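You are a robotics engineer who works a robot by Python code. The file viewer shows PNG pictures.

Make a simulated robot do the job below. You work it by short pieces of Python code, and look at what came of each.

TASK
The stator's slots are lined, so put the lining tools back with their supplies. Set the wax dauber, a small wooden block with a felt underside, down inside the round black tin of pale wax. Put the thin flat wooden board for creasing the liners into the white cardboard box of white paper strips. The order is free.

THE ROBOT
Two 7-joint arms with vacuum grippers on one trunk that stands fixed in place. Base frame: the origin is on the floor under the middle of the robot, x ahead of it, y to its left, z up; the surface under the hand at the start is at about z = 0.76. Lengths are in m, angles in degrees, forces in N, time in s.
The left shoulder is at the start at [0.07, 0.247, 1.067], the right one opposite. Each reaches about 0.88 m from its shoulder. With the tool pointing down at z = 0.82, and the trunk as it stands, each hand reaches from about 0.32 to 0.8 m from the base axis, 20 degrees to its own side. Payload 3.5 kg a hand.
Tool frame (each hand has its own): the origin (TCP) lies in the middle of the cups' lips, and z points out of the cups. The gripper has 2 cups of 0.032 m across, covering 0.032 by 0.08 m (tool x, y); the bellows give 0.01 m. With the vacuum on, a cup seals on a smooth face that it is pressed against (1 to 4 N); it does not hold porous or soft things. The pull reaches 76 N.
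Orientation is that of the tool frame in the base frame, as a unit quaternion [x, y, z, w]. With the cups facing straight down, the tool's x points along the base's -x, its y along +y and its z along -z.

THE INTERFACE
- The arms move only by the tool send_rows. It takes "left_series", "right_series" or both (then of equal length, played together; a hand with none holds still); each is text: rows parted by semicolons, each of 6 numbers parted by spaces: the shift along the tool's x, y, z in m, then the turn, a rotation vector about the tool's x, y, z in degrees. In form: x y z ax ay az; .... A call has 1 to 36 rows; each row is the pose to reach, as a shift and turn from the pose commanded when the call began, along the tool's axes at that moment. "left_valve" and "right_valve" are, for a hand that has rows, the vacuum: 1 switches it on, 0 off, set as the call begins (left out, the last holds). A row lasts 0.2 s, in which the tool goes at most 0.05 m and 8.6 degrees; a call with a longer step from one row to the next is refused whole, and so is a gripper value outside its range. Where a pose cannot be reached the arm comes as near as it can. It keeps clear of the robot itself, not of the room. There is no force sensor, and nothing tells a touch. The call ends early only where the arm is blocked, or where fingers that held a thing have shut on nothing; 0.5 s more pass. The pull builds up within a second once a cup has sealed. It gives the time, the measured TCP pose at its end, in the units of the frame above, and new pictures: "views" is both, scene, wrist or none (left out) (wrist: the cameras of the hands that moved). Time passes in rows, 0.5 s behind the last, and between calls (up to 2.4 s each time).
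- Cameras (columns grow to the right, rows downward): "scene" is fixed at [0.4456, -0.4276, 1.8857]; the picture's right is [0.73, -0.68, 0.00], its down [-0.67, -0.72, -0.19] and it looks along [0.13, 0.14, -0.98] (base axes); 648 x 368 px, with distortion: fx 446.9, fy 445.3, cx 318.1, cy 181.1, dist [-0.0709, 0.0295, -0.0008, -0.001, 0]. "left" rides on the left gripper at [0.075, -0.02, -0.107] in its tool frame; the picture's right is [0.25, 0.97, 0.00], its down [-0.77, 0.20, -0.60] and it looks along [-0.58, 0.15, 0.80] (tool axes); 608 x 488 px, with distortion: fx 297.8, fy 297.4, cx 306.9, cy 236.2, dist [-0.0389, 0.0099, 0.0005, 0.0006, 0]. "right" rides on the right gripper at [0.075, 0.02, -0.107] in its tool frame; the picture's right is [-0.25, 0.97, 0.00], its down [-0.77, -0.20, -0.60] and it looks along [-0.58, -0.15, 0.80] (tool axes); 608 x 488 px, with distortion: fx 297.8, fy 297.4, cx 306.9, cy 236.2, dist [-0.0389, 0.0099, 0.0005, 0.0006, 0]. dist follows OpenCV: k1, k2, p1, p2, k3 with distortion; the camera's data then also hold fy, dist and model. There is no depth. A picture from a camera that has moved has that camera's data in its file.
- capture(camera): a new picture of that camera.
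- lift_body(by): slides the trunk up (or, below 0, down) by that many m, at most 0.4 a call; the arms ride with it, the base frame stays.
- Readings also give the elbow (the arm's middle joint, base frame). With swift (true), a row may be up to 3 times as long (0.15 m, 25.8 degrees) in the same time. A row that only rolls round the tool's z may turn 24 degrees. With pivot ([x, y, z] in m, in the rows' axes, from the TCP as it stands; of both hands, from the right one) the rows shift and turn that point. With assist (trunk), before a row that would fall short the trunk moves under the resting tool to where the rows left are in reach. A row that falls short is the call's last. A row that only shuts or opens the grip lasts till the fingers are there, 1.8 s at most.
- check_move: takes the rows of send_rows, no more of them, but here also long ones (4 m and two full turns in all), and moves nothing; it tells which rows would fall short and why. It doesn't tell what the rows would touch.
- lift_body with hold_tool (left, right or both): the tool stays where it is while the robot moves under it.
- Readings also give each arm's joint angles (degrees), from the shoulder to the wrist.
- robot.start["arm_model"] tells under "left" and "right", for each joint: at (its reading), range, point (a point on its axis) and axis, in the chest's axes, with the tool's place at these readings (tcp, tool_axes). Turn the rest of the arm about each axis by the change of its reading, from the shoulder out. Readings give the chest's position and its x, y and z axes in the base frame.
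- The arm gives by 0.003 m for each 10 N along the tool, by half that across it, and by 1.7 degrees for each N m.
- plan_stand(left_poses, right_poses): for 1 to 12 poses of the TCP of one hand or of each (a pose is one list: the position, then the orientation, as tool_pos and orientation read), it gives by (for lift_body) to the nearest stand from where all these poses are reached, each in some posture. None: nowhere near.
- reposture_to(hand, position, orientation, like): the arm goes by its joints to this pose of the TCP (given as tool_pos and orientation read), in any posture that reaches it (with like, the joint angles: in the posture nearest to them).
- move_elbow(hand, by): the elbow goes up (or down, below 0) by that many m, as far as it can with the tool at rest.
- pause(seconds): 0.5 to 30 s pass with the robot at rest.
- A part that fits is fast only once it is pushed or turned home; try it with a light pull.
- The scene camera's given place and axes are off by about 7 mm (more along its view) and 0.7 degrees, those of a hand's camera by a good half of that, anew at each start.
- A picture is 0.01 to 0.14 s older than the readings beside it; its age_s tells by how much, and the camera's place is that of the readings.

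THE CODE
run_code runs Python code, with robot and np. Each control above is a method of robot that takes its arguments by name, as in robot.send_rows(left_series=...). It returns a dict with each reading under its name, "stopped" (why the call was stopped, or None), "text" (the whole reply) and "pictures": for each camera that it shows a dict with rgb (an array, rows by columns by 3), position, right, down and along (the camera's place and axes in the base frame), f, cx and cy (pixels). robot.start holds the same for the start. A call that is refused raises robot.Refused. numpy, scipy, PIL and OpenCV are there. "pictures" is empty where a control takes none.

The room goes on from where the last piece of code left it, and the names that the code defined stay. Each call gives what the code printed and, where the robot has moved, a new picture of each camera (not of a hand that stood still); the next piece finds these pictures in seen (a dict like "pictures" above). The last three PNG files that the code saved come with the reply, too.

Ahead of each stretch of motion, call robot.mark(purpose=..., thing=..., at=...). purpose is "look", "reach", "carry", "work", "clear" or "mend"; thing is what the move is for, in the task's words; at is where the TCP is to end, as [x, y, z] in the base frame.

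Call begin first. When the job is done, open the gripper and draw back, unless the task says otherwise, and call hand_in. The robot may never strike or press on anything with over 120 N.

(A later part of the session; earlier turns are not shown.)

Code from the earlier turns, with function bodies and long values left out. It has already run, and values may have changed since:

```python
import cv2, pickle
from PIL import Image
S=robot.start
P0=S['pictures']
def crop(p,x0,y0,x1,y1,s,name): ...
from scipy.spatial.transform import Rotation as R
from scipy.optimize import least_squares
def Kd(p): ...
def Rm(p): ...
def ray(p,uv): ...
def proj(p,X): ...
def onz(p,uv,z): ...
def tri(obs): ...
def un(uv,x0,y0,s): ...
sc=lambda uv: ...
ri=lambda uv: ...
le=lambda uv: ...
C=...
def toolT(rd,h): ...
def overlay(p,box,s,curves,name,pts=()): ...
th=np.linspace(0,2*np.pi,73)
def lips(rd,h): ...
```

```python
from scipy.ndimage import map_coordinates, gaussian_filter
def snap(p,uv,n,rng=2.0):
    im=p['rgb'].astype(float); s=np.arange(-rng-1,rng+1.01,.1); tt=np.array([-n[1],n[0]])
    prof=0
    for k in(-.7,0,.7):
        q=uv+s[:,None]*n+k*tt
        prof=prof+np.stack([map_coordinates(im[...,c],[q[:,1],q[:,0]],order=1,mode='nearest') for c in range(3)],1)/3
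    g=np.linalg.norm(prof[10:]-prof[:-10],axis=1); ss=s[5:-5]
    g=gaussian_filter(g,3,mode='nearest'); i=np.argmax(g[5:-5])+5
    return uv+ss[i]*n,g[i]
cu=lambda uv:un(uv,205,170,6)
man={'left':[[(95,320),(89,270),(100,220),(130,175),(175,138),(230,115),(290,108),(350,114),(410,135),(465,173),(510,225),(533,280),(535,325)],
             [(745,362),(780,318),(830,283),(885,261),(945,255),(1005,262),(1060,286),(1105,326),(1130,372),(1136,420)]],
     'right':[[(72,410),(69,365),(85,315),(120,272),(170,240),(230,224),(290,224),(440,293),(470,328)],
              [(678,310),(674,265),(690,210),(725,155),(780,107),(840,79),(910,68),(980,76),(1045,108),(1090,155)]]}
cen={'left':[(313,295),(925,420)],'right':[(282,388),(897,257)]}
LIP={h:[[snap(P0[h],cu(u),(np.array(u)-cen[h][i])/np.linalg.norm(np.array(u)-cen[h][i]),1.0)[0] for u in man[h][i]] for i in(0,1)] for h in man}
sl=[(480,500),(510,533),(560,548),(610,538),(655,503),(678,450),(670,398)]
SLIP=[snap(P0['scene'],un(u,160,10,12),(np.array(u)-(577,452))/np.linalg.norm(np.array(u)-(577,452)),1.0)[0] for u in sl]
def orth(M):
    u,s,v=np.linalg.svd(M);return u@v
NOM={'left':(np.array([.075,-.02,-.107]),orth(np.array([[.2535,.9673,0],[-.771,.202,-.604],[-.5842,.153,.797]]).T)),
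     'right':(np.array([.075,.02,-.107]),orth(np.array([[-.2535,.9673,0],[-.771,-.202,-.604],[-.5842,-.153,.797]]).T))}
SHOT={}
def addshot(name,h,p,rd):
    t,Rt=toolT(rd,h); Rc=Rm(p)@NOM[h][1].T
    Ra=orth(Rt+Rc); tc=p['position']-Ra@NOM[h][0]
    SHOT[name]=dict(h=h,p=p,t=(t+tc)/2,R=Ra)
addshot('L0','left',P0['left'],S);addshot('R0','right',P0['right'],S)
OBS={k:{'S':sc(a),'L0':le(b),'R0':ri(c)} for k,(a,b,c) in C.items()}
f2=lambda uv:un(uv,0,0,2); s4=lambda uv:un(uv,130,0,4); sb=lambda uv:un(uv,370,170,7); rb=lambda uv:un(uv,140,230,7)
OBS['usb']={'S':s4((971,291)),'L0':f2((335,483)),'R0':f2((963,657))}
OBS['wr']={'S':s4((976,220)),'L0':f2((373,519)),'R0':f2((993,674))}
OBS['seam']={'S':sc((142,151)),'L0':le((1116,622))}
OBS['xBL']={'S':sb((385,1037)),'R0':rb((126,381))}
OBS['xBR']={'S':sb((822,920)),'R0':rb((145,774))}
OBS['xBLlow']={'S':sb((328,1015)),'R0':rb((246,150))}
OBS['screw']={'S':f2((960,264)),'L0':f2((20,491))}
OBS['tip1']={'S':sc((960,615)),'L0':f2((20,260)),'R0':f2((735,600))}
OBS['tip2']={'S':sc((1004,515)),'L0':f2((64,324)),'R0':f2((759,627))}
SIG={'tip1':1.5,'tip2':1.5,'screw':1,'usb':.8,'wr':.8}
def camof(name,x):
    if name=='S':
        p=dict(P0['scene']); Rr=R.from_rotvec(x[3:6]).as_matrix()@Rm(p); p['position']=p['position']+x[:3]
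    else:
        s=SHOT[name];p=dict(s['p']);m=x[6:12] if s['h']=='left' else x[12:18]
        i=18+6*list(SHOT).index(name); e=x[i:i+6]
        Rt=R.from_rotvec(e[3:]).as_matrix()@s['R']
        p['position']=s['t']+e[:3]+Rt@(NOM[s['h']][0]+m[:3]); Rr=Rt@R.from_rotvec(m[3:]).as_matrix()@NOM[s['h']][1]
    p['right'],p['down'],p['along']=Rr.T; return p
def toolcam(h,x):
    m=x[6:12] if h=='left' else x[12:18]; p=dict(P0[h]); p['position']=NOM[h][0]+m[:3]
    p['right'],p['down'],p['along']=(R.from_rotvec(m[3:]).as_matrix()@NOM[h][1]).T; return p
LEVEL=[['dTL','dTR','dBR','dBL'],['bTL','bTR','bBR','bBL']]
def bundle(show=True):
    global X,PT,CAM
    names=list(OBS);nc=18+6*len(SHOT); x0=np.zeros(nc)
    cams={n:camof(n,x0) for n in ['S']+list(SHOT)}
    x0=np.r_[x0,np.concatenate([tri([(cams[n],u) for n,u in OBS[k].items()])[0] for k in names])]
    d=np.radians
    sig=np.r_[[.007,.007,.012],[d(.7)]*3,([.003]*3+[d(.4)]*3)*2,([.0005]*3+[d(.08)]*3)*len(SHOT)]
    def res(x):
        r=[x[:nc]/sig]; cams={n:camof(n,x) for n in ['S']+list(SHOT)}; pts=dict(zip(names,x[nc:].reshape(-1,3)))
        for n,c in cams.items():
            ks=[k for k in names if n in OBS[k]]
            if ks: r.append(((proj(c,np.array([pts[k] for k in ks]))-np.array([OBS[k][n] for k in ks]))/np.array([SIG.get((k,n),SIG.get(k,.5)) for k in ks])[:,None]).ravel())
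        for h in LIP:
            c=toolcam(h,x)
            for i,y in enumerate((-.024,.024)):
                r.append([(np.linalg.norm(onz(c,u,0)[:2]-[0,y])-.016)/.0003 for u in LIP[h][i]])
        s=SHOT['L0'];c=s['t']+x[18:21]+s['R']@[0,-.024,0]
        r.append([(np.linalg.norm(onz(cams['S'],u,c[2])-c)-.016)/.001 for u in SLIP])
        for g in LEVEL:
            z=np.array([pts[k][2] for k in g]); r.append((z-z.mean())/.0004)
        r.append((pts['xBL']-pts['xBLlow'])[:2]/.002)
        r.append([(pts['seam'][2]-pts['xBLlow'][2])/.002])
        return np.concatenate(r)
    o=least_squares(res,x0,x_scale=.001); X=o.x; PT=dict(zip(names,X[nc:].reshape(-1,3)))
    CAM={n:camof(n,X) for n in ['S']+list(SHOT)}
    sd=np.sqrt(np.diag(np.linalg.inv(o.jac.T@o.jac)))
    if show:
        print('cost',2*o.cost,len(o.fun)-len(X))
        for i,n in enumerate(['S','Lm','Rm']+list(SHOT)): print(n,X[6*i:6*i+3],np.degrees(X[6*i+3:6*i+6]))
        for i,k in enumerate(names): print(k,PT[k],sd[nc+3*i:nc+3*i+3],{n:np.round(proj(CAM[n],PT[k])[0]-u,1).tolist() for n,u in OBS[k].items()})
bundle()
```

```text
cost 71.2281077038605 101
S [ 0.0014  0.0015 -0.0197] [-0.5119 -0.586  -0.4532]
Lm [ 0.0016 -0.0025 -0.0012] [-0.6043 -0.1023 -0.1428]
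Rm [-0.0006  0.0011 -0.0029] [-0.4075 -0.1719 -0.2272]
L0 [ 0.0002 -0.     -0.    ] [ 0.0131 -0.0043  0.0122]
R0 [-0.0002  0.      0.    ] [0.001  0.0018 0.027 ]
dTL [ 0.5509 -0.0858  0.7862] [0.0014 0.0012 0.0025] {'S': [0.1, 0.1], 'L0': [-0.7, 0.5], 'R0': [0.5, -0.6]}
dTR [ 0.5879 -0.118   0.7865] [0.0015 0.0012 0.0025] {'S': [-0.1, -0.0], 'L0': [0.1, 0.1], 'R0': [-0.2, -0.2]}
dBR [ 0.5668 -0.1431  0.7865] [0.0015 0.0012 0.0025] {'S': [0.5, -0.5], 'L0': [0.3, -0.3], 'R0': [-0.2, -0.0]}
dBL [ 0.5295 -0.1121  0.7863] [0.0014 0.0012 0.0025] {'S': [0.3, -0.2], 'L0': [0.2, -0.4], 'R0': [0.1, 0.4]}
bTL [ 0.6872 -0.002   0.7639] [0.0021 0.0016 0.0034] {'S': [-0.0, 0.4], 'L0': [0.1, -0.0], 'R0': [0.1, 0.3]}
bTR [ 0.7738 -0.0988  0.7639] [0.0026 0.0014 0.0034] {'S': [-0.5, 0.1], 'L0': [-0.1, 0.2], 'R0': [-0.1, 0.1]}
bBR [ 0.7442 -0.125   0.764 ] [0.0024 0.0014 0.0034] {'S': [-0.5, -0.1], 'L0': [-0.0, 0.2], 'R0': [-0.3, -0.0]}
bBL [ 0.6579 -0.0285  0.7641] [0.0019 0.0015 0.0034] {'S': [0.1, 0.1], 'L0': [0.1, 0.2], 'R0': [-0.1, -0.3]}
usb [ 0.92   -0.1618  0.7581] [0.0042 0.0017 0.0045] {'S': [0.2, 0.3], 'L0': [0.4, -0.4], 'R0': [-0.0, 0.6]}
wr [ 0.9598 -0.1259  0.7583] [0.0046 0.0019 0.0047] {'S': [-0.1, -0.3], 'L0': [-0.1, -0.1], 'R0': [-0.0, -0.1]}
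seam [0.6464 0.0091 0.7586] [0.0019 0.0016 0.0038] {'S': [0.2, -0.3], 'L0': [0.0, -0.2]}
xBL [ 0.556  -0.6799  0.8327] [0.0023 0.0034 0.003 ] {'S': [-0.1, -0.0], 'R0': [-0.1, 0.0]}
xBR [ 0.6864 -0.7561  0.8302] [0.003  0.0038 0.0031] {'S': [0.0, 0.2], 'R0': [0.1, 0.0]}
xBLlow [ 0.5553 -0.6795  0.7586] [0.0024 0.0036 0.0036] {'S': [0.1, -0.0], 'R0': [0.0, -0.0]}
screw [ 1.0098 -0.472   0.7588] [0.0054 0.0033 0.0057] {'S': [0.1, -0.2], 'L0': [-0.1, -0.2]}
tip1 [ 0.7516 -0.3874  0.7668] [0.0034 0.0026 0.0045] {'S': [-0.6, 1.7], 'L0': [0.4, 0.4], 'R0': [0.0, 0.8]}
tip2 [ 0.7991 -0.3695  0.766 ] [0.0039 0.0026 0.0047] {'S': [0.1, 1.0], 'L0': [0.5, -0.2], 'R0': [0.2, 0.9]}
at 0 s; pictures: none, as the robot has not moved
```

```python
# tin: rim points / wax points / foot points
rimR=[ri(u) for u in [(190,283),(250,243),(310,221),(370,215),(420,224),(470,262),(492,320),(478,385),(430,455),(370,505),(300,538),(235,547),(170,535),(125,500)]]
waxR=[ri(u) for u in [(462,310),(450,365),(410,425),(350,478),(285,510),(220,521),(160,507)]]
footR=[ri(u) for u in [(215,157),(270,145),(315,150)]]
rimL=[le(u) for u in [(75,5),(120,55),(170,90),(230,112),(285,112),(335,88),(368,45),(378,5)]]
rimS=[sc(u) for u in [(195,680),(220,745),(290,778),(355,750),(389,680)]]
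def rt(v):
    cx,cy,r,zr,zw,zf=v;c=np.array([cx,cy])
    e=[np.linalg.norm(onz(CAM[n],u,zr)[:2]-c)-r for n,us in(('R0',rimR),('L0',rimL),('S',rimS)) for u in us]
    e+=[np.linalg.norm(onz(CAM['R0'],u,zw)[:2]-c)-(r-.0007) for u in waxR]
    e+=[np.linalg.norm(onz(CAM['R0'],u,zf)[:2]-c)-(r+.0005) for u in footR]
    return np.array(e)*1000
o=least_squares(rt,[.53,-.21,.04,.785,.775,.757],x_scale=.001);TIN=o.x;print('tin',TIN,o.fun.round(1))
zr=.8315
BOX={k:onz(CAM['S'],sb(u),zr) for k,u in dict(TL=(172,235),TR=(592,133),BR=(822,920),BL=(385,1037)).items()};print(BOX)
print('paper',[onz(CAM['S'],sb(u),.767) for u in[(278,515),(597,447),(712,870),(380,940)]])
print('paper corner',tri([(CAM['S'],sb((712,868))),(CAM['R0'],rb((297,552)))]))
print('floor corner',tri([(CAM['S'],sb((722,893))),(CAM['R0'],rb((265,545)))]))
# lead
ws=[f2(u) for u in[(660,608),(700,599),(740,587),(780,578),(820,575),(850,579),(872,584)]]
wr_=np.array([f2(u) for u in[(455,384),(440,408),(430,450),(424,500),(418,560),(413,620),(405,670),(393,708),(370,733),(350,744)]])
wd=np.array([np.interp(np.linspace(0,9,400),range(10),wr_[:,i]) for i in(0,1)]).T
for u in ws:
    b=min((tri([(CAM['S'],u),(CAM['R0'],v)]) for v in wd[::2]),key=lambda a:np.abs(a[1]).sum()); print('lead',b)
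print('stator',tri([(CAM['S'],f2((648,588))),(CAM['R0'],f2((500,406)))]))
for z in(.85,.92):print([onz(CAM['S'],f2(u),z) for u in[(505,470),(580,452),(642,465),(505,497),(645,492)]])
crop(P0['right'],160,320,230,390,12,'a.png')
```

```text
tin [ 0.5315 -0.2176  0.0399  0.7942  0.7839  0.7575] [-0.4 -0.4 -0.4 -0.4 -0.2 -0.2  0.3 -0.1 -0.5 -0.3  0.3  0.1  0.4  0.6 -0.7 -0.   0.2  0.2  0.3  0.3  0.4 -0.2 -0.1  0.5  1.7 -0.4 -0.8  0.2  0.3
 -0.4 -0.1  0.2  0.2 -0.6 -0.2  0.3 -0. ]
{'TL': array([ 0.6922, -0.4478,  0.8315]), 'TR': array([ 0.8216, -0.5223,  0.8315]), 'BR': array([ 0.6864, -0.7554,  0.8315]), 'BL': array([ 0.5563, -0.6804,  0.8315])}
paper [array([ 0.6638, -0.5452,  0.767 ]), array([ 0.7635, -0.6074,  0.767 ]), array([ 0.6858, -0.737 ,  0.767 ]), array([ 0.5852, -0.6723,  0.767 ])]
paper corner (array([ 0.6874, -0.7379,  0.7622]), [array([-0., -0.]), array([-0., -0.])])
floor corner (array([ 0.6841, -0.7467,  0.7605]), [array([-0., -0.]), array([-0., -0.])])
lead (array([ 0.4246, -0.5052,  0.8863]), [array([0., 0.]), array([0., 0.])])
lead (array([ 0.4615, -0.5239,  0.925 ]), [array([-0., -0.]), array([-0., -0.])])
lead (array([ 0.4988, -0.5417,  0.9412]), [array([-0., -0.]), array([-0., -0.])])
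lead (array([ 0.5355, -0.5653,  0.9303]), [array([0., 0.]), array([0., 0.])])
lead (array([ 0.5788, -0.6073,  0.8431]), [array([-0., -0.]), array([-0., -0.])])
lead (array([ 0.6765, -0.7381,  0.3322]), [array([0., 0.]), array([0., 0.])])
lead (array([ 0.5969, -0.6306,  0.9514]), [array([-0.1, -0.3]), array([-0.6, -0.1])])
stator (array([ 0.4306, -0.4796,  0.8915]), [array([-0.2, -0.7]), array([-1.6, -0.3])])
[array([ 0.4021, -0.277 ,  0.85  ]), array([ 0.4777, -0.3203,  0.85  ]), array([ 0.5187, -0.3794,  0.85  ]), array([ 0.3817, -0.2996,  0.85  ]), array([ 0.5001, -0.4039,  0.85  ])]
[array([ 0.4052, -0.2872,  0.92  ]), array([ 0.4756, -0.3275,  0.92  ]), array([ 0.5138, -0.3827,  0.92  ]), array([ 0.3862, -0.3083,  0.92  ]), array([ 0.4964, -0.4054,  0.92  ])]
at 0 s; pictures: a.png
```

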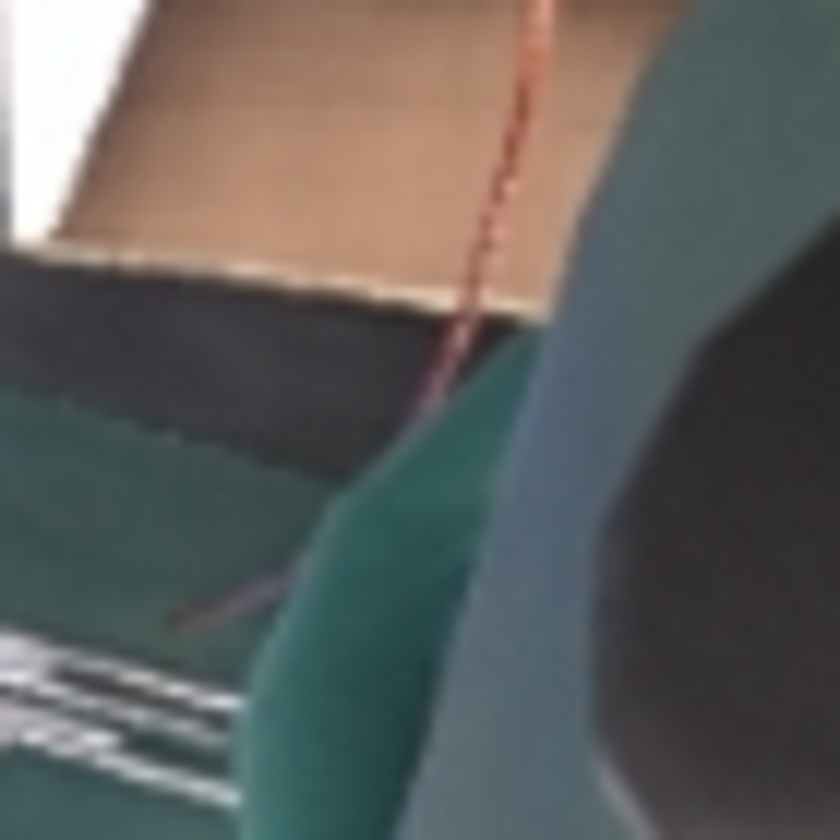

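```python
from scipy.spatial.transform import Slerp
RD=np.diag([-1.,1,-1])
def ori(yaw,lean=0):  # lean: cups swing away from the camera side
    return R.from_euler('z',yaw,degrees=True).as_matrix()@R.from_euler('y',-lean,degrees=True).as_matrix()@RD
CMD={h:[SHOT[n]['t'].copy(),RD.copy()] for h,n in(('left','L0'),('right','R0'))}
print(CMD)
def rows(h,poses,base=None):
    t,Rt=base or CMD[h]
    return '; '.join(' '.join('%.5f'%v for v in np.r_[Rt.T@(np.array(p)-t),R.from_matrix(Rt.T@Q).as_rotvec(degrees=True)]) for p,Q in poses)
def bez(cp,s):
    cp=np.array(cp,float)[None].repeat(len(s),0)
    while cp.shape[1]>1: cp=cp[:,:-1]*(1-s[:,None,None])+cp[:,1:]*s[:,None,None]
    return cp[:,0]
def path(cp,Ra,Rb,n,turn=(0,1)):
    d=bez(cp,np.linspace(0,1,600));L=np.r_[0,np.cumsum(np.linalg.norm(np.diff(d,axis=0),axis=1))]
    tt=(np.arange(n)+.5)/n;v=np.minimum(1,np.minimum(tt/.25,(1-tt)/.35));s=np.cumsum(v)/v.sum()
    sl=Slerp([0,1],R.from_matrix([Ra,Rb]));w=np.clip((s-turn[0])/(turn[1]-turn[0]),0,1);w=.5*w+.5*w*w*(3-2*w)
    return [(np.array([np.interp(a*L[-1],L,d[:,i]) for i in range(3)]),sl(b).as_matrix()) for a,b in zip(s,w)]
def go(views='both',**kw):
    a={}
    for h in('left','right'):
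        if h in kw:a[h+'_series']=rows(h,kw[h])
        if h+'_valve' in kw:a[h+'_valve']=kw[h+'_valve']
    r=robot.send_rows(views=views,**a);print(r['text'])
    for h in('left','right'):
        if h in kw:
            if r['stopped'] is None: CMD[h]=[kw[h][-1][0].copy(),kw[h][-1][1].copy()]
            t,Rt=toolT(r,h);print(h,'reading-cmd',t-CMD[h][0],R.from_matrix(Rt@CMD[h][1].T).as_rotvec(degrees=True))
    return r
DC=np.mean([PT[k] for k in LEVEL[0]],0);BC=np.mean([PT[k] for k in LEVEL[1]],0)
QL=ori(-41);cupo=QL@[0,-.024,0]
hov=DC-cupo+[0,0,.04]
tinp=np.array([TIN[0],TIN[1],.813])-cupo
print(DC,BC,hov,tinp)
print(robot.check_move(left_series=rows('left',[(hov,QL),(hov-[0,0,.045],QL),(hov+[0,0,.03],QL),(tinp+[0,0,.04],QL),(tinp,QL)]))['text'])
pose=lambda p,Q:list(map(float,np.r_[p,R.from_matrix(Q).as_quat()]))
XC=np.mean(list(BOX.values()),0);U=np.array([.503,.864,0]);V=np.array([.864,-.503,0])
QB=ori(42);bp=BC+QB@[0,.015,0]
print(bp,robot.check_move(right_series=rows('right',[(bp+[0,0,.05],QB),(bp-[0,0,.004],QB)]))['text'])
for al,cr,ln in[(.02,-.03,0),(.02,-.03,4),(.02,-.03,8),(.02,-.02,8),(.02,-.02,12)]:
    p=XC+al*U+cr*V;p[2]=.770;Q=ori(-30,ln)
    print(al,cr,ln,p,robot.check_move(right_series=rows('right',[(p+[0,0,.12],Q),(p,Q)]))['text'],robot.plan_stand(right_poses=[pose(bp,QB),pose(p,Q),pose(p+[0,0,.12],Q)])['text'])
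```

```text
{'left': [array([0.5845, 0.028 , 1.1031]), array([[-1.,  0.,  0.],
       [ 0.,  1.,  0.],
       [ 0.,  0., -1.]])], 'right': [array([ 0.3785, -0.4126,  1.0256]), array([[-1.,  0.,  0.],
       [ 0.,  1.,  0.],
       [ 0.,  0., -1.]])]}
[ 0.5588 -0.1147  0.7864] [ 0.7158 -0.0636  0.764 ] [ 0.5745 -0.0966  0.8264] [ 0.5472 -0.1995  0.813 ]
left hand would fall short: row 4, 5 (row 4: the arm would meet the robot's body; short by 0.104 m and 0.0 degrees; no clear posture reaches the last pose from here; it does with the tool turned by [-10.0, -11.0, 0.0] degrees about the base axes; with assist the robot looks for a place from which the rows are in reach)
[ 0.7057 -0.0524  0.764 ] every row is in reach
0.02 -0.03 0 [ 0.6733 -0.5691  0.77  ] every row is in reach by: None
0.02 -0.03 4 [ 0.6733 -0.5691  0.77  ] every row is in reach by: None
0.02 -0.03 8 [ 0.6733 -0.5691  0.77  ] every row is in reach by: None
0.02 -0.02 8 [ 0.6819 -0.5741  0.77  ] every row is in reach by: None
0.02 -0.02 12 [ 0.6819 -0.5741  0.77  ] every row is in reach by: None
at 0 s; pictures: scene
```

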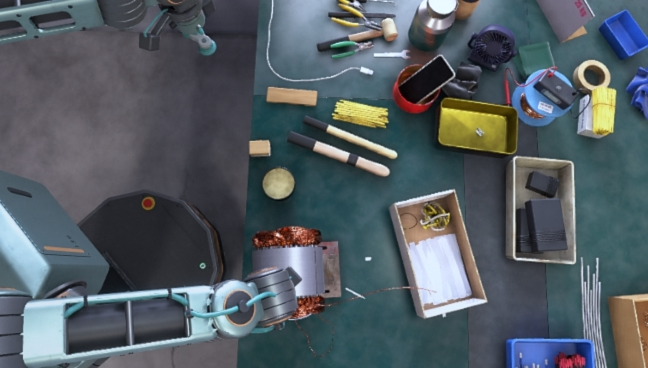

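```python
QD=ori(0);cupo=QD@[0,-.024,0]
hov=DC-cupo+[0,0,.035]; tinp=np.array([TIN[0],TIN[1],.81])-cupo
pa=path([CMD['right'][0],[.49,-.2,1.03],[hov[0],hov[1],.96],hov],RD,QD,16)
ck=robot.check_move(right_series=rows('right',pa+[(hov-[0,0,.04],QD),(hov+[0,0,.02],QD),(tinp+[0,0,.04],QD),(tinp,QD),(tinp+[0,0,.05],QD),(bp+[0,0,.05],QB),(bp-[0,0,.004],QB)]))['text'];print(ck)
if 'every row' in ck:
    robot.mark(purpose='reach',thing='wax dauber',at=hov.tolist())
    r1=go(right=pa)
    addshot('R1','right',r1['pictures']['right'],r1)
    crop(r1['pictures']['right'],180,110,360,260,7,'a.png')
```

```text
every row is in reach
t: 3.7
left_tool_pos: [0.5842, 0.0275, 1.1024]
left_orientation: [0.001, 1.0, 0.0, 0.0]
left_joint angles: [146.7, -11.8, 26.1, 68.6, 20.9, -75.7, 7.8]
left_elbow: [0.2855, 0.1618, 1.3414]
right_tool_pos: [0.5595, -0.088, 0.821]
right_orientation: [0.001, 1.0, 0.001, 0.0]
right_joint angles: [130.2, -12.7, 13.2, 94.1, 2.5, -35.0, 16.7]
right_elbow: [0.3534, -0.1613, 1.2669]
right joints allow a turn about the tool's z of: [190.0, -40.0]
trunk travel left (down, up): [-0.563, 0.277]
chest position: [-0.0007, 0.0008, 1.0653]
chest axes: [[1.0, 0.0, 0.0], [0.0, 1.0, -0.0002], [0.0, 0.0002, 1.0]]
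right reading-cmd [ 0.0007  0.0027 -0.0004] [ 0.1146  0.     -0.1146]
at 4 s; pictures: scene, right, a.png
```

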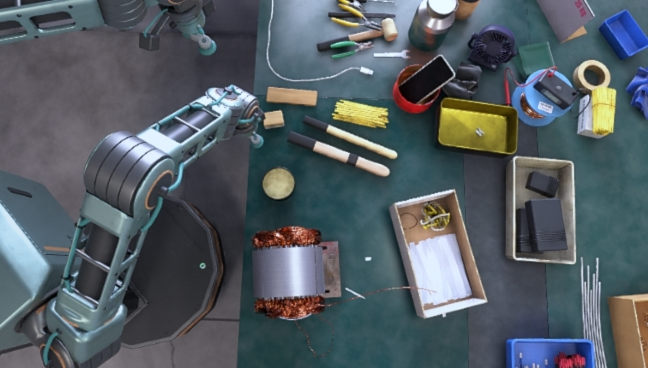

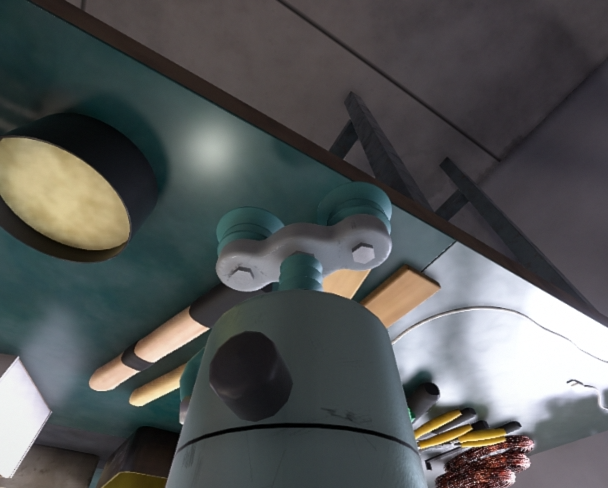

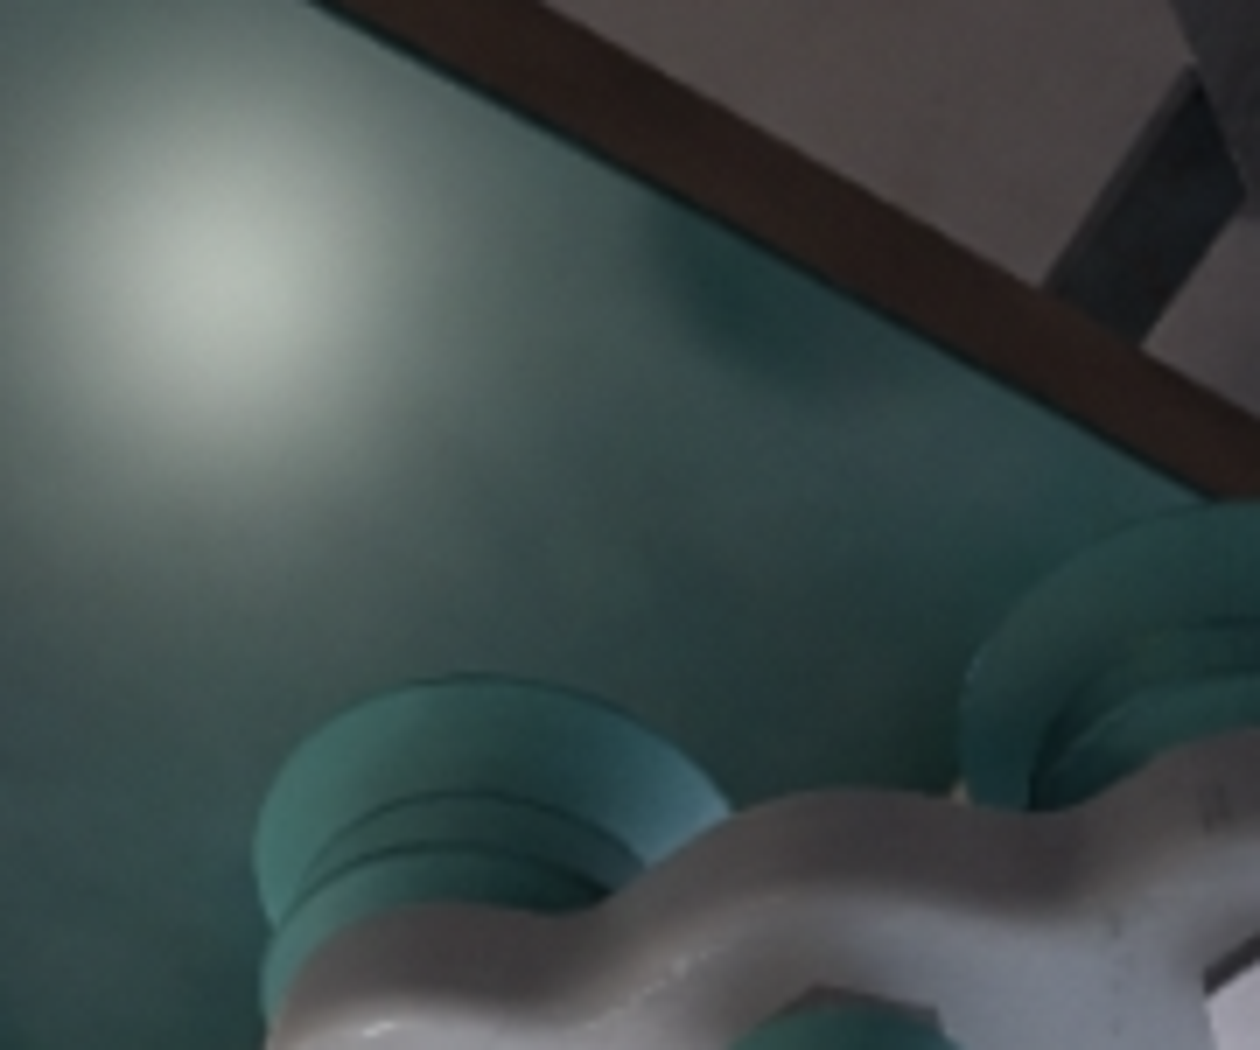

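```python
cs={c:robot.capture(camera=c) for c in('scene','left','right')}
print(cs['left']['text'])
P1={c:cs[c]['pictures'][c] for c in cs}
crop(P1['scene'],200,70,380,220,6,'a.png')
crop(P1['left'],60,0,290,200,5,'b.png')
crop(P1['right'],290,200,470,340,7,'c.png')
```

```text
taken
at 4 s; pictures: a.png, b.png, c.png
```

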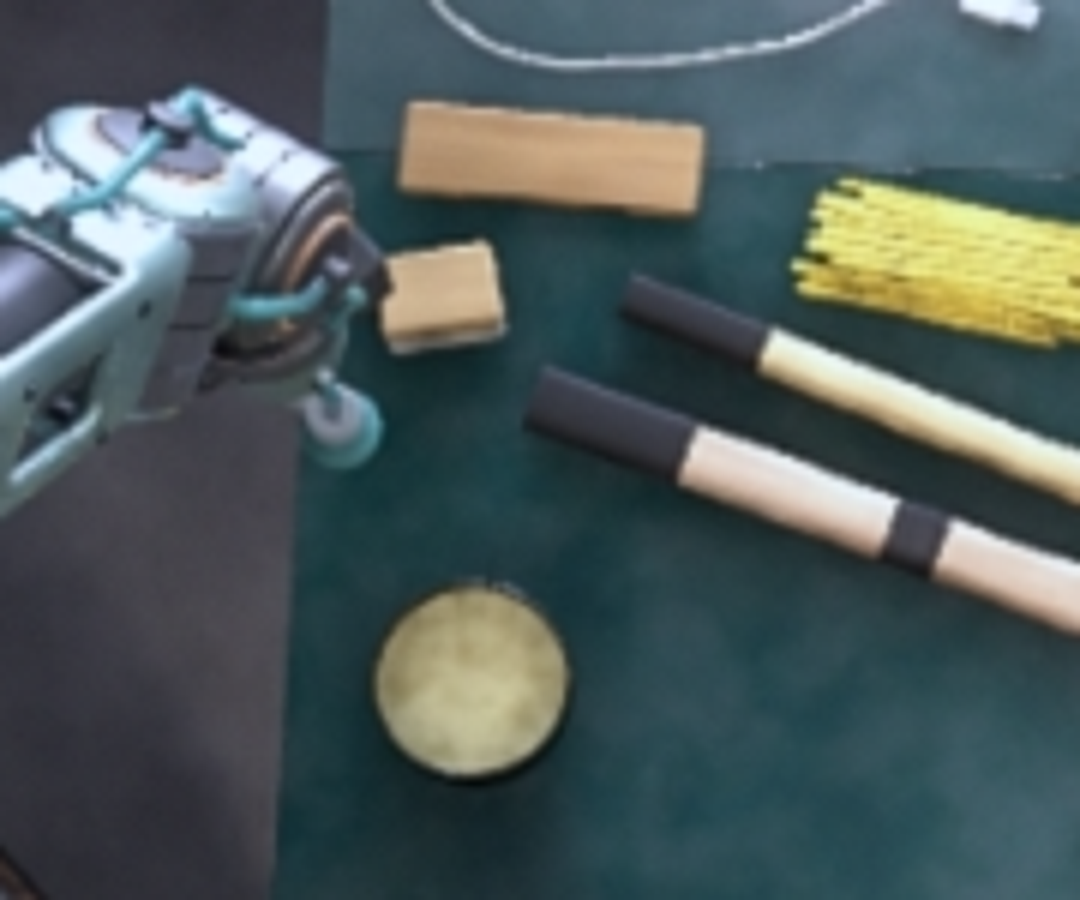

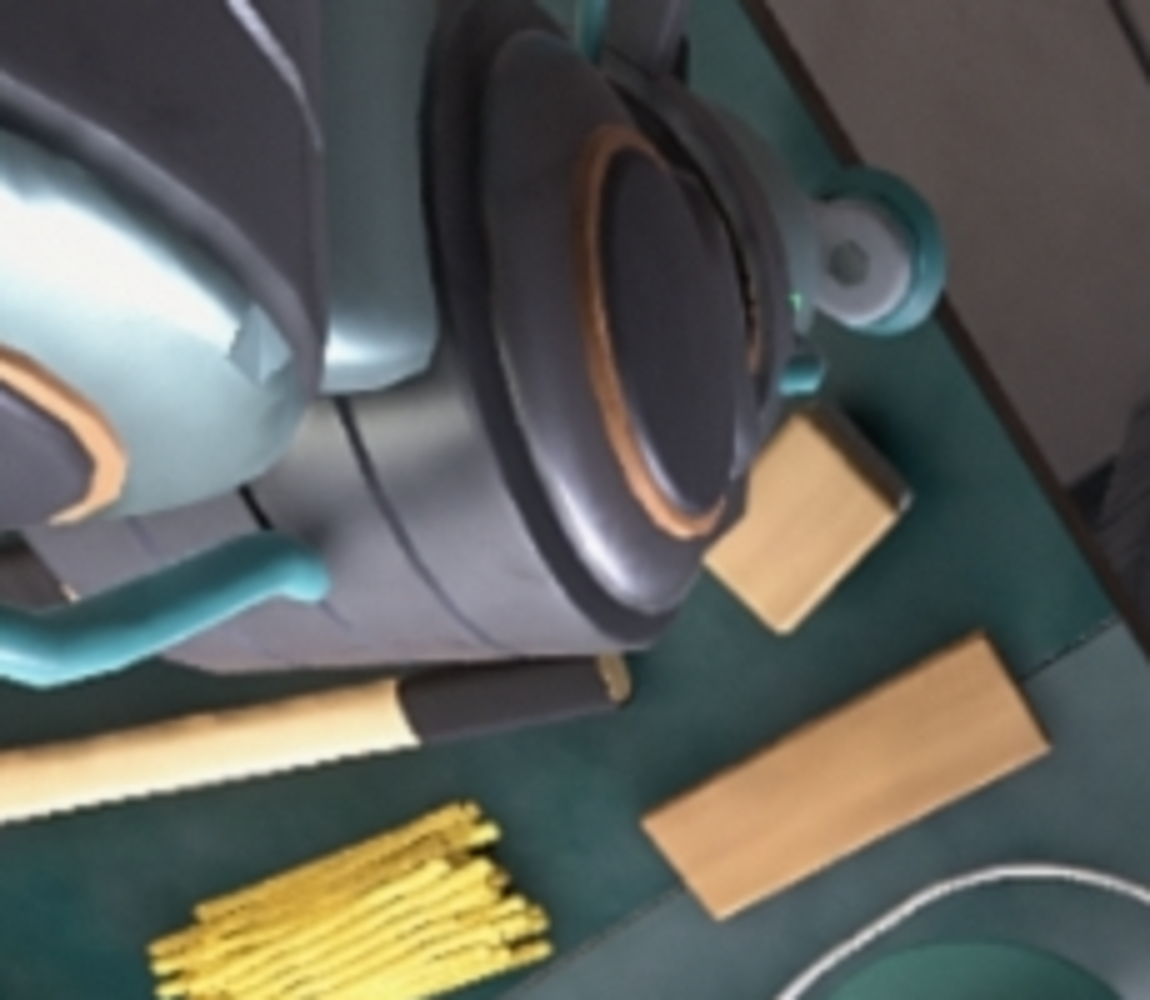

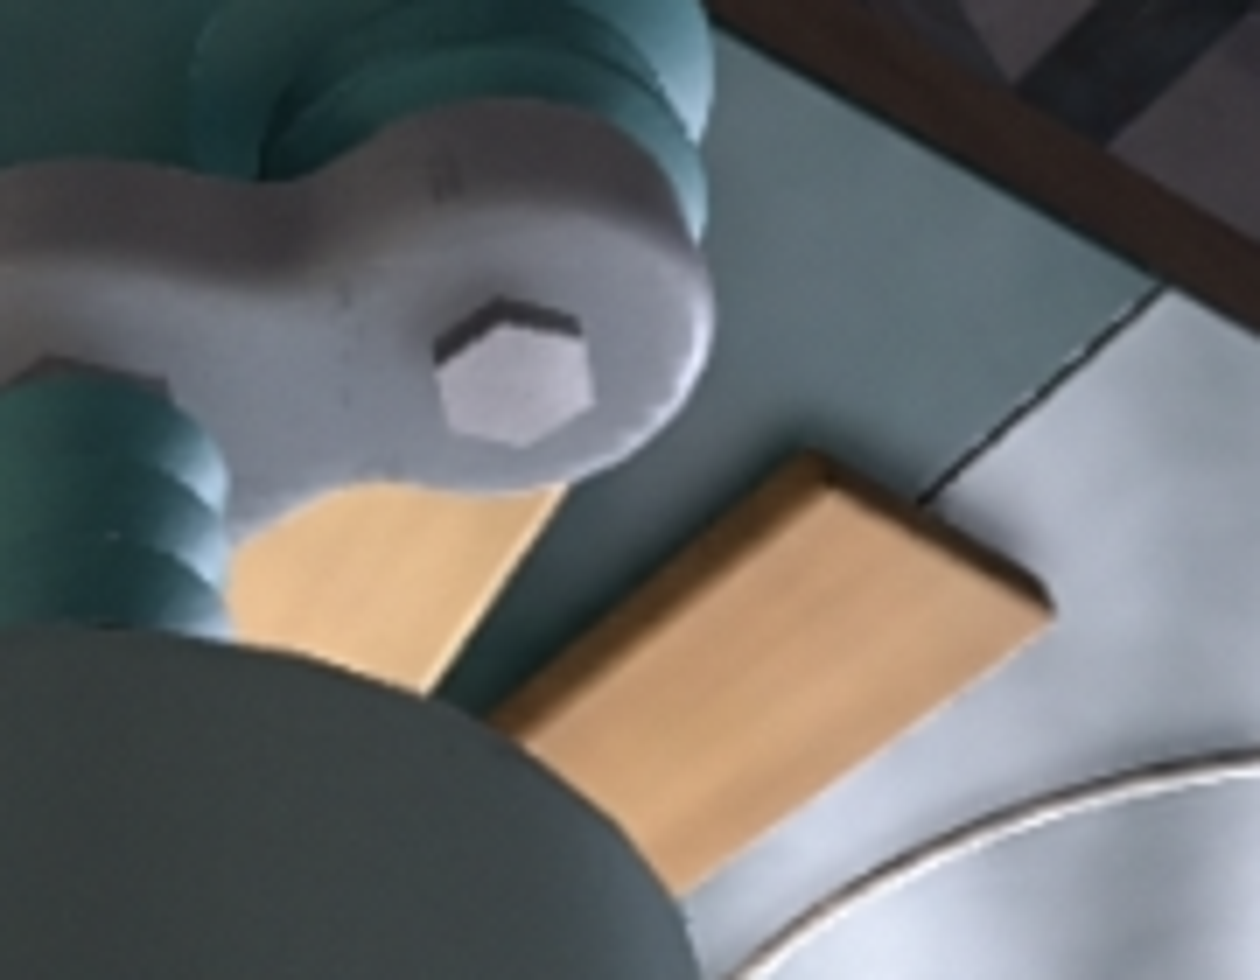

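```python
s2=lambda uv:un(uv,200,70,6); r7=lambda uv:un(uv,290,200,7)
OBS['bBL']['R1']=r7((830,484));OBS['bTL']['R1']=r7((1060,614));OBS['seam']['R1']=r7((1170,284))
OBS['eTR']={'S':s2((489,240)),'L0':le((783,636))}
OBS['eBR']={'S':s2((501,314)),'L0':le((701,561))}
OBS['eBL']={'S':s2((387,335)),'L0':le((801,413))}
LEVEL.append(['dTL','eTR','eBR','eBL'])
bundle()
zt=PT['eTR'][2];eTL=onz(CAM['L0'],le((897,510)),zt);print(eTL)
EC=(PT['eTR']+PT['eBR']+PT['eBL']+eTL)/4;print('centre',EC,PT['eTR']-eTL,PT['eBR']-PT['eBL'])
print(SHOT['R1']['t'],r1['right_tool_pos'],P1['right']['position'],r1['pictures']['right']['position'],P1['left']['position'],P0['left']['position'])
def shotT(n):
    i=18+6*list(SHOT).index(n);return SHOT[n]['t']+X[i:i+3],R.from_rotvec(X[i+3:i+6]).as_matrix()@SHOT[n]['R']
def lipsT(t,Rt): return [t+np.c_[.016*np.cos(th),y+.016*np.sin(th),0*th]@Rt.T for y in(-.024,.024)]
def circ(c,r,z): return np.c_[c[0]+r*np.cos(th),c[1]+r*np.sin(th),z+0*th]
dq=np.array([eTL,PT['eTR'],PT['eBR'],PT['eBL']]);bq=np.array([PT[k] for k in LEVEL[1]])
overlay(P1['left'],(180,20,280,140),9,[proj(CAM['L0'],c) for c in lipsT(*shotT('R1'))+[dq]],'a.png')
overlay(P1['scene'],(240,95,310,160),15,[proj(CAM['S'],c) for c in lipsT(*shotT('R1'))+[dq]],'b.png')
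overlay(P1['right'],(0,90,460,340),3,[proj(CAM['R1'],c) for c in [dq,bq]+[circ(TIN,TIN[2],z) for z in TIN[3:]]],'c.png')
```

```text
cost 90.64930414271241 114
S [ 0.0025  0.0036 -0.0199] [-0.6356 -0.5323 -0.4372]
Lm [ 0.0015 -0.002  -0.0014] [-0.3782 -0.0608 -0.0727]
Rm [-0.0004  0.0011 -0.0028] [-0.4029 -0.2703 -0.2141]
L0 [ 0.0001 -0.0002  0.    ] [-0.0019 -0.0031  0.0143]
R0 [-0.0002 -0.      0.    ] [-0.0056  0.0024  0.013 ]
R1 [0.     0.0002 0.    ] [ 0.0069 -0.0049  0.0122]
dTL [ 0.5505 -0.0871  0.7876] [0.0013 0.0008 0.0017] {'S': [0.1, 0.2], 'L0': [-0.7, 0.6], 'R0': [0.5, -0.7]}
dTR [ 0.5873 -0.1192  0.788 ] [0.0014 0.0008 0.0017] {'S': [-0.0, 0.1], 'L0': [0.1, 0.2], 'R0': [-0.2, -0.3]}
dBR [ 0.5663 -0.1442  0.788 ] [0.0014 0.0008 0.0017] {'S': [0.5, -0.3], 'L0': [0.3, -0.2], 'R0': [-0.3, -0.1]}
dBL [ 0.529  -0.1133  0.7878] [0.0013 0.0008 0.0017] {'S': [0.4, -0.1], 'L0': [0.1, -0.3], 'R0': [0.1, 0.3]}
bTL [ 0.6861 -0.0044  0.766 ] [0.002  0.0008 0.002 ] {'S': [0.1, 0.7], 'L0': [-0.4, -0.1], 'R0': [-0.1, 0.4], 'R1': [0.5, -0.1]}
bTR [ 0.7725 -0.1002  0.7661] [0.0024 0.0009 0.002 ] {'S': [-0.5, 0.3], 'L0': [-0.1, 0.3], 'R0': [-0.0, 0.1]}
bBR [ 0.743  -0.1263  0.7661] [0.0023 0.0009 0.002 ] {'S': [-0.5, 0.0], 'L0': [-0.1, 0.2], 'R0': [-0.2, -0.0]}
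bBL [ 0.6572 -0.0301  0.7663] [0.0018 0.0007 0.002 ] {'S': [0.2, 0.1], 'L0': [-0.0, 0.4], 'R0': [0.0, -0.2], 'R1': [-0.1, -0.2]}
usb [ 0.9181 -0.163   0.7605] [0.0038 0.0014 0.003 ] {'S': [0.2, 0.4], 'L0': [0.4, -0.3], 'R0': [-0.0, 0.6]}
wr [ 0.9577 -0.1273  0.7607] [0.0042 0.0014 0.0032] {'S': [-0.1, -0.1], 'L0': [-0.1, 0.0], 'R0': [-0.0, -0.1]}
seam [0.6455 0.0084 0.7585] [0.0018 0.0009 0.0022] {'S': [-0.0, -0.1], 'L0': [0.7, -0.4], 'R1': [-0.3, 0.3]}
xBL [ 0.5562 -0.68    0.8331] [0.0022 0.0029 0.0024] {'S': [-0.1, -0.0], 'R0': [-0.0, 0.0]}
xBR [ 0.6864 -0.7561  0.8309] [0.0028 0.0032 0.0025] {'S': [0.0, 0.2], 'R0': [0.2, 0.0]}
xBLlow [ 0.5556 -0.6797  0.7588] [0.0022 0.0029 0.0025] {'S': [0.2, -0.1], 'R0': [-0.0, -0.1]}
screw [ 1.0072 -0.4722  0.7625] [0.0048 0.0031 0.004 ] {'S': [0.0, -0.1], 'L0': [-0.0, -0.1]}
tip1 [ 0.75   -0.3879  0.7696] [0.0033 0.0024 0.0035] {'S': [-0.7, 1.9], 'L0': [0.6, 0.3], 'R0': [-0.1, 1.1]}
tip2 [ 0.7975 -0.3701  0.7688] [0.0037 0.0024 0.0037] {'S': [0.0, 1.2], 'L0': [0.6, -0.2], 'R0': [0.1, 1.1]}
eTR [ 0.6644 -0.0824  0.7876] [0.0018 0.0009 0.0018] {'S': [0.1, 0.3], 'L0': [0.1, 0.1]}
eBR [ 0.6487 -0.1067  0.7874] [0.0017 0.0009 0.0018] {'S': [0.0, -1.4], 'L0': [-0.4, -0.5]}
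eBL [ 0.6052 -0.083   0.7875] [0.0015 0.0009 0.0018] {'S': [-0.1, -0.2], 'L0': [-0.1, -0.0]}
[ 0.6229 -0.0557  0.7876]
centre [ 0.6353 -0.0819  0.7875] [ 0.0414 -0.0268  0.    ] [ 0.0435 -0.0237 -0.0001]
[ 0.5596 -0.0884  0.8214] [0.5595, -0.088, 0.821] [ 0.4848 -0.0692  0.9288] [ 0.4847 -0.0689  0.9289] [0.5101 0.0089 1.2106] [0.5099 0.009  1.2107]
at 4 s; pictures: a.png, b.png, c.png
```

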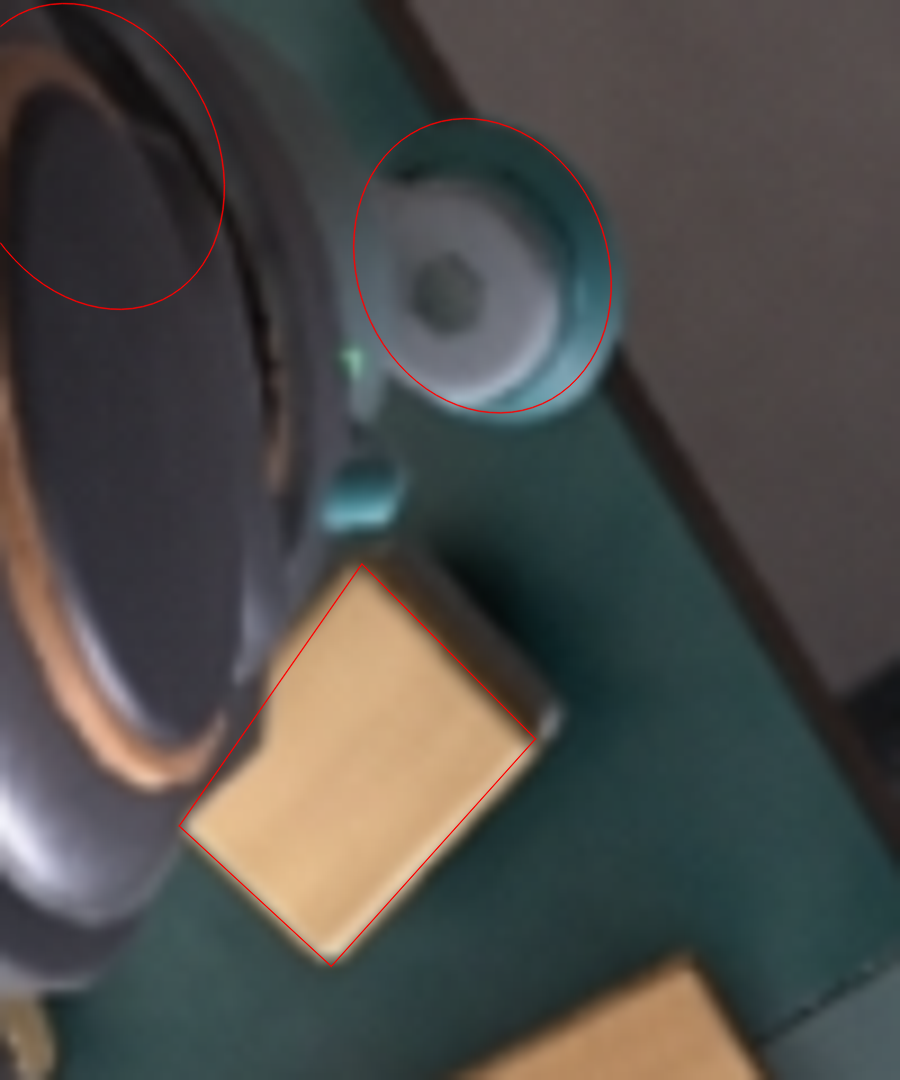

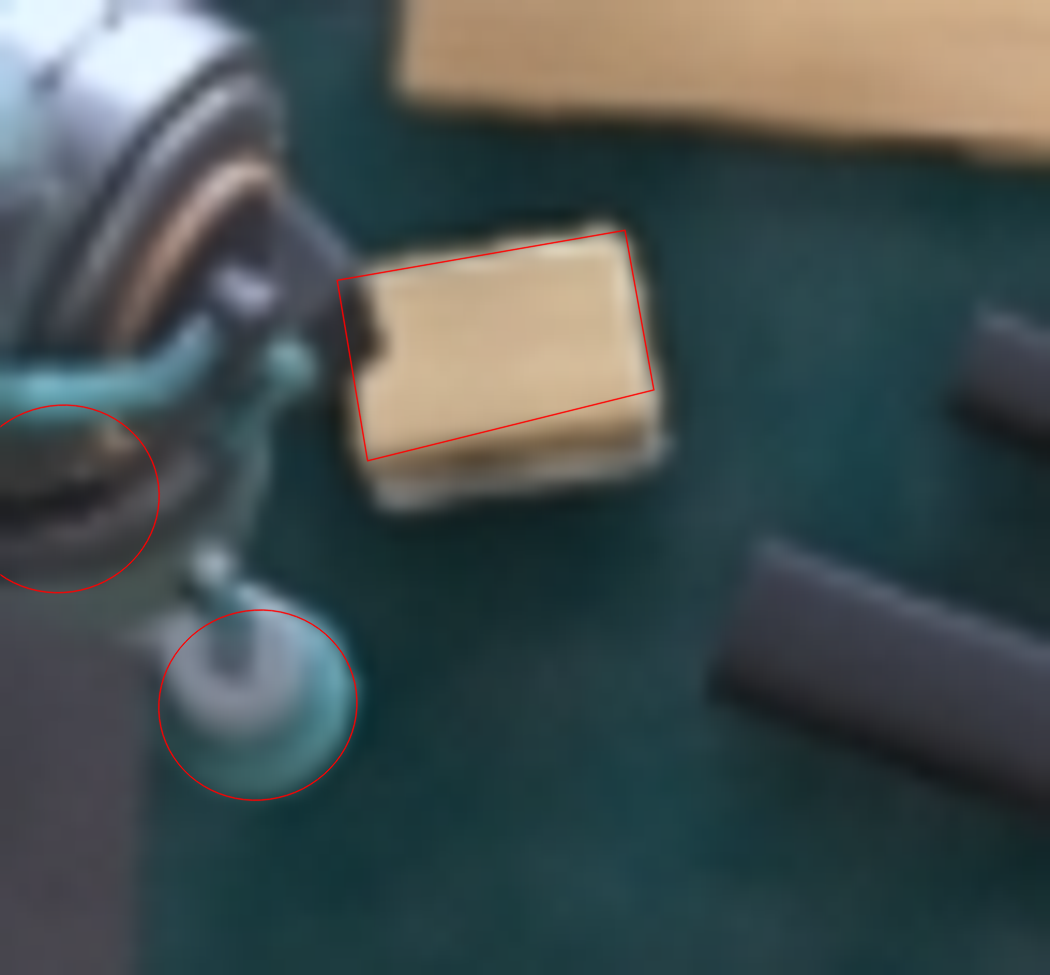

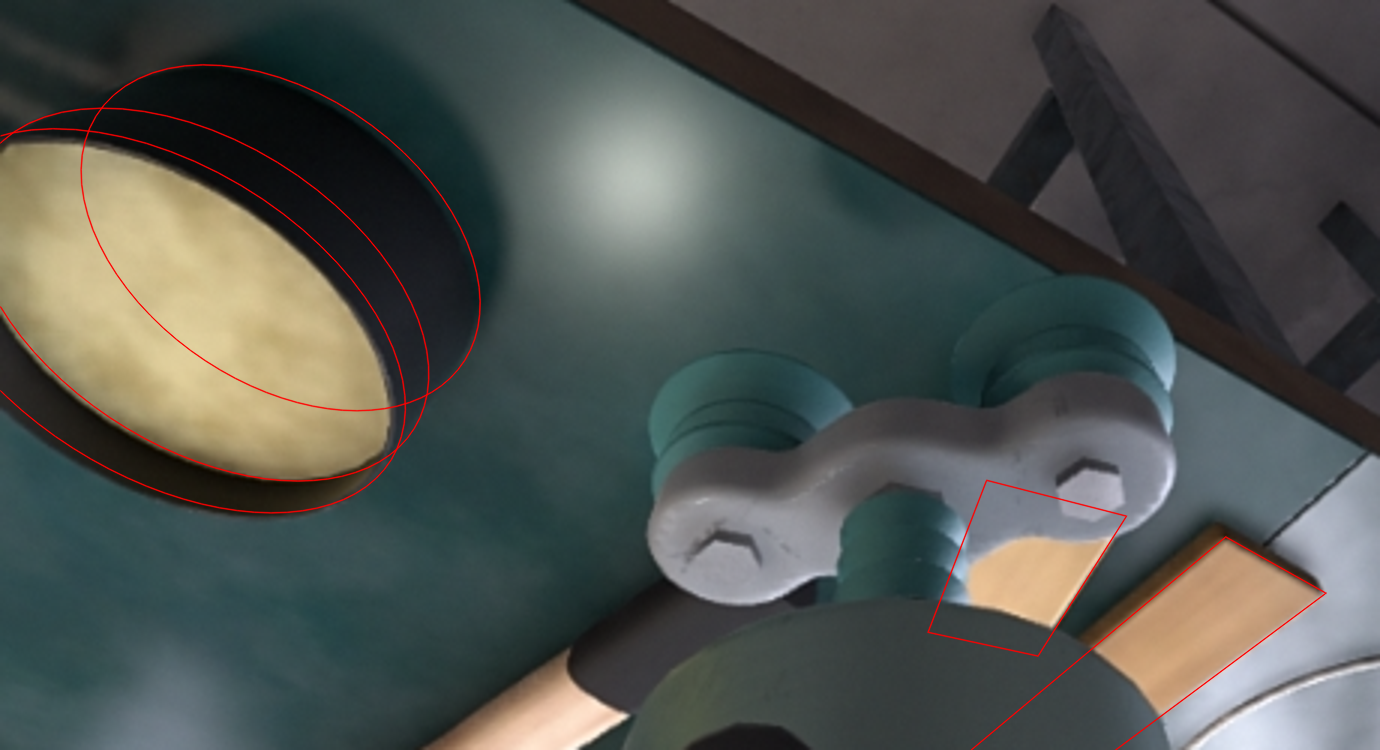

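```python
del OBS['eBR'];LEVEL[-1]=['dTL','eTR','eBL']
EC=(PT['eTR']+PT['eBL'])/2+[0,-.0005,0]
CMD['right'][0]=shotT('R1')[0].copy()
hov=EC-cupo+[0,0,.030]
pa=path([CMD['right'][0],hov+[0,0,.005],hov],QD,QD,5)
ck=robot.check_move(right_series=rows('right',pa+[(hov-[0,0,.035],QD),(hov+[0,0,.02],QD)]))['text'];print(ck)
if 'every row' in ck:
    robot.mark(purpose='reach',thing='wax dauber',at=hov.tolist())
    r2=go(right=pa)
    P2={c:robot.capture(camera=c)['pictures'][c] for c in('scene','left','right')}
    addshot('R2','right',P2['right'],r2)
    crop(P2['right'],200,130,340,250,9,'a.png')
    crop(P2['left'],60,0,290,200,5,'b.png')
```

```text
every row is in reach
t: 5.3
left_tool_pos: [0.5843, 0.0272, 1.1024]
left_orientation: [0.001, 1.0, 0.0, 0.0]
left_joint angles: [146.7, -11.8, 26.1, 68.7, 20.9, -75.7, 7.8]
left_elbow: [0.2855, 0.1618, 1.3414]
right_tool_pos: [0.6326, -0.062, 0.8177]
right_orientation: [0.001, 1.0, 0.001, 0.0]
right_joint angles: [120.0, -14.9, 11.1, 71.8, 3.4, -47.2, 15.9]
right_elbow: [0.3827, -0.1498, 1.211]
right joints allow a turn about the tool's z of: [200.0, -60.0]
trunk travel left (down, up): [-0.563, 0.277]
chest position: [-0.0006, 0.0005, 1.0653]
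chest axes: [[1.0, 0.0, -0.0001], [0.0, 1.0, 0.0001], [0.0001, -0.0001, 1.0]]
right reading-cmd [-0.0022 -0.0028  0.0002] [ 0.1146  0.     -0.1146]
at 5 s; pictures: scene, right, a.png, b.png
```

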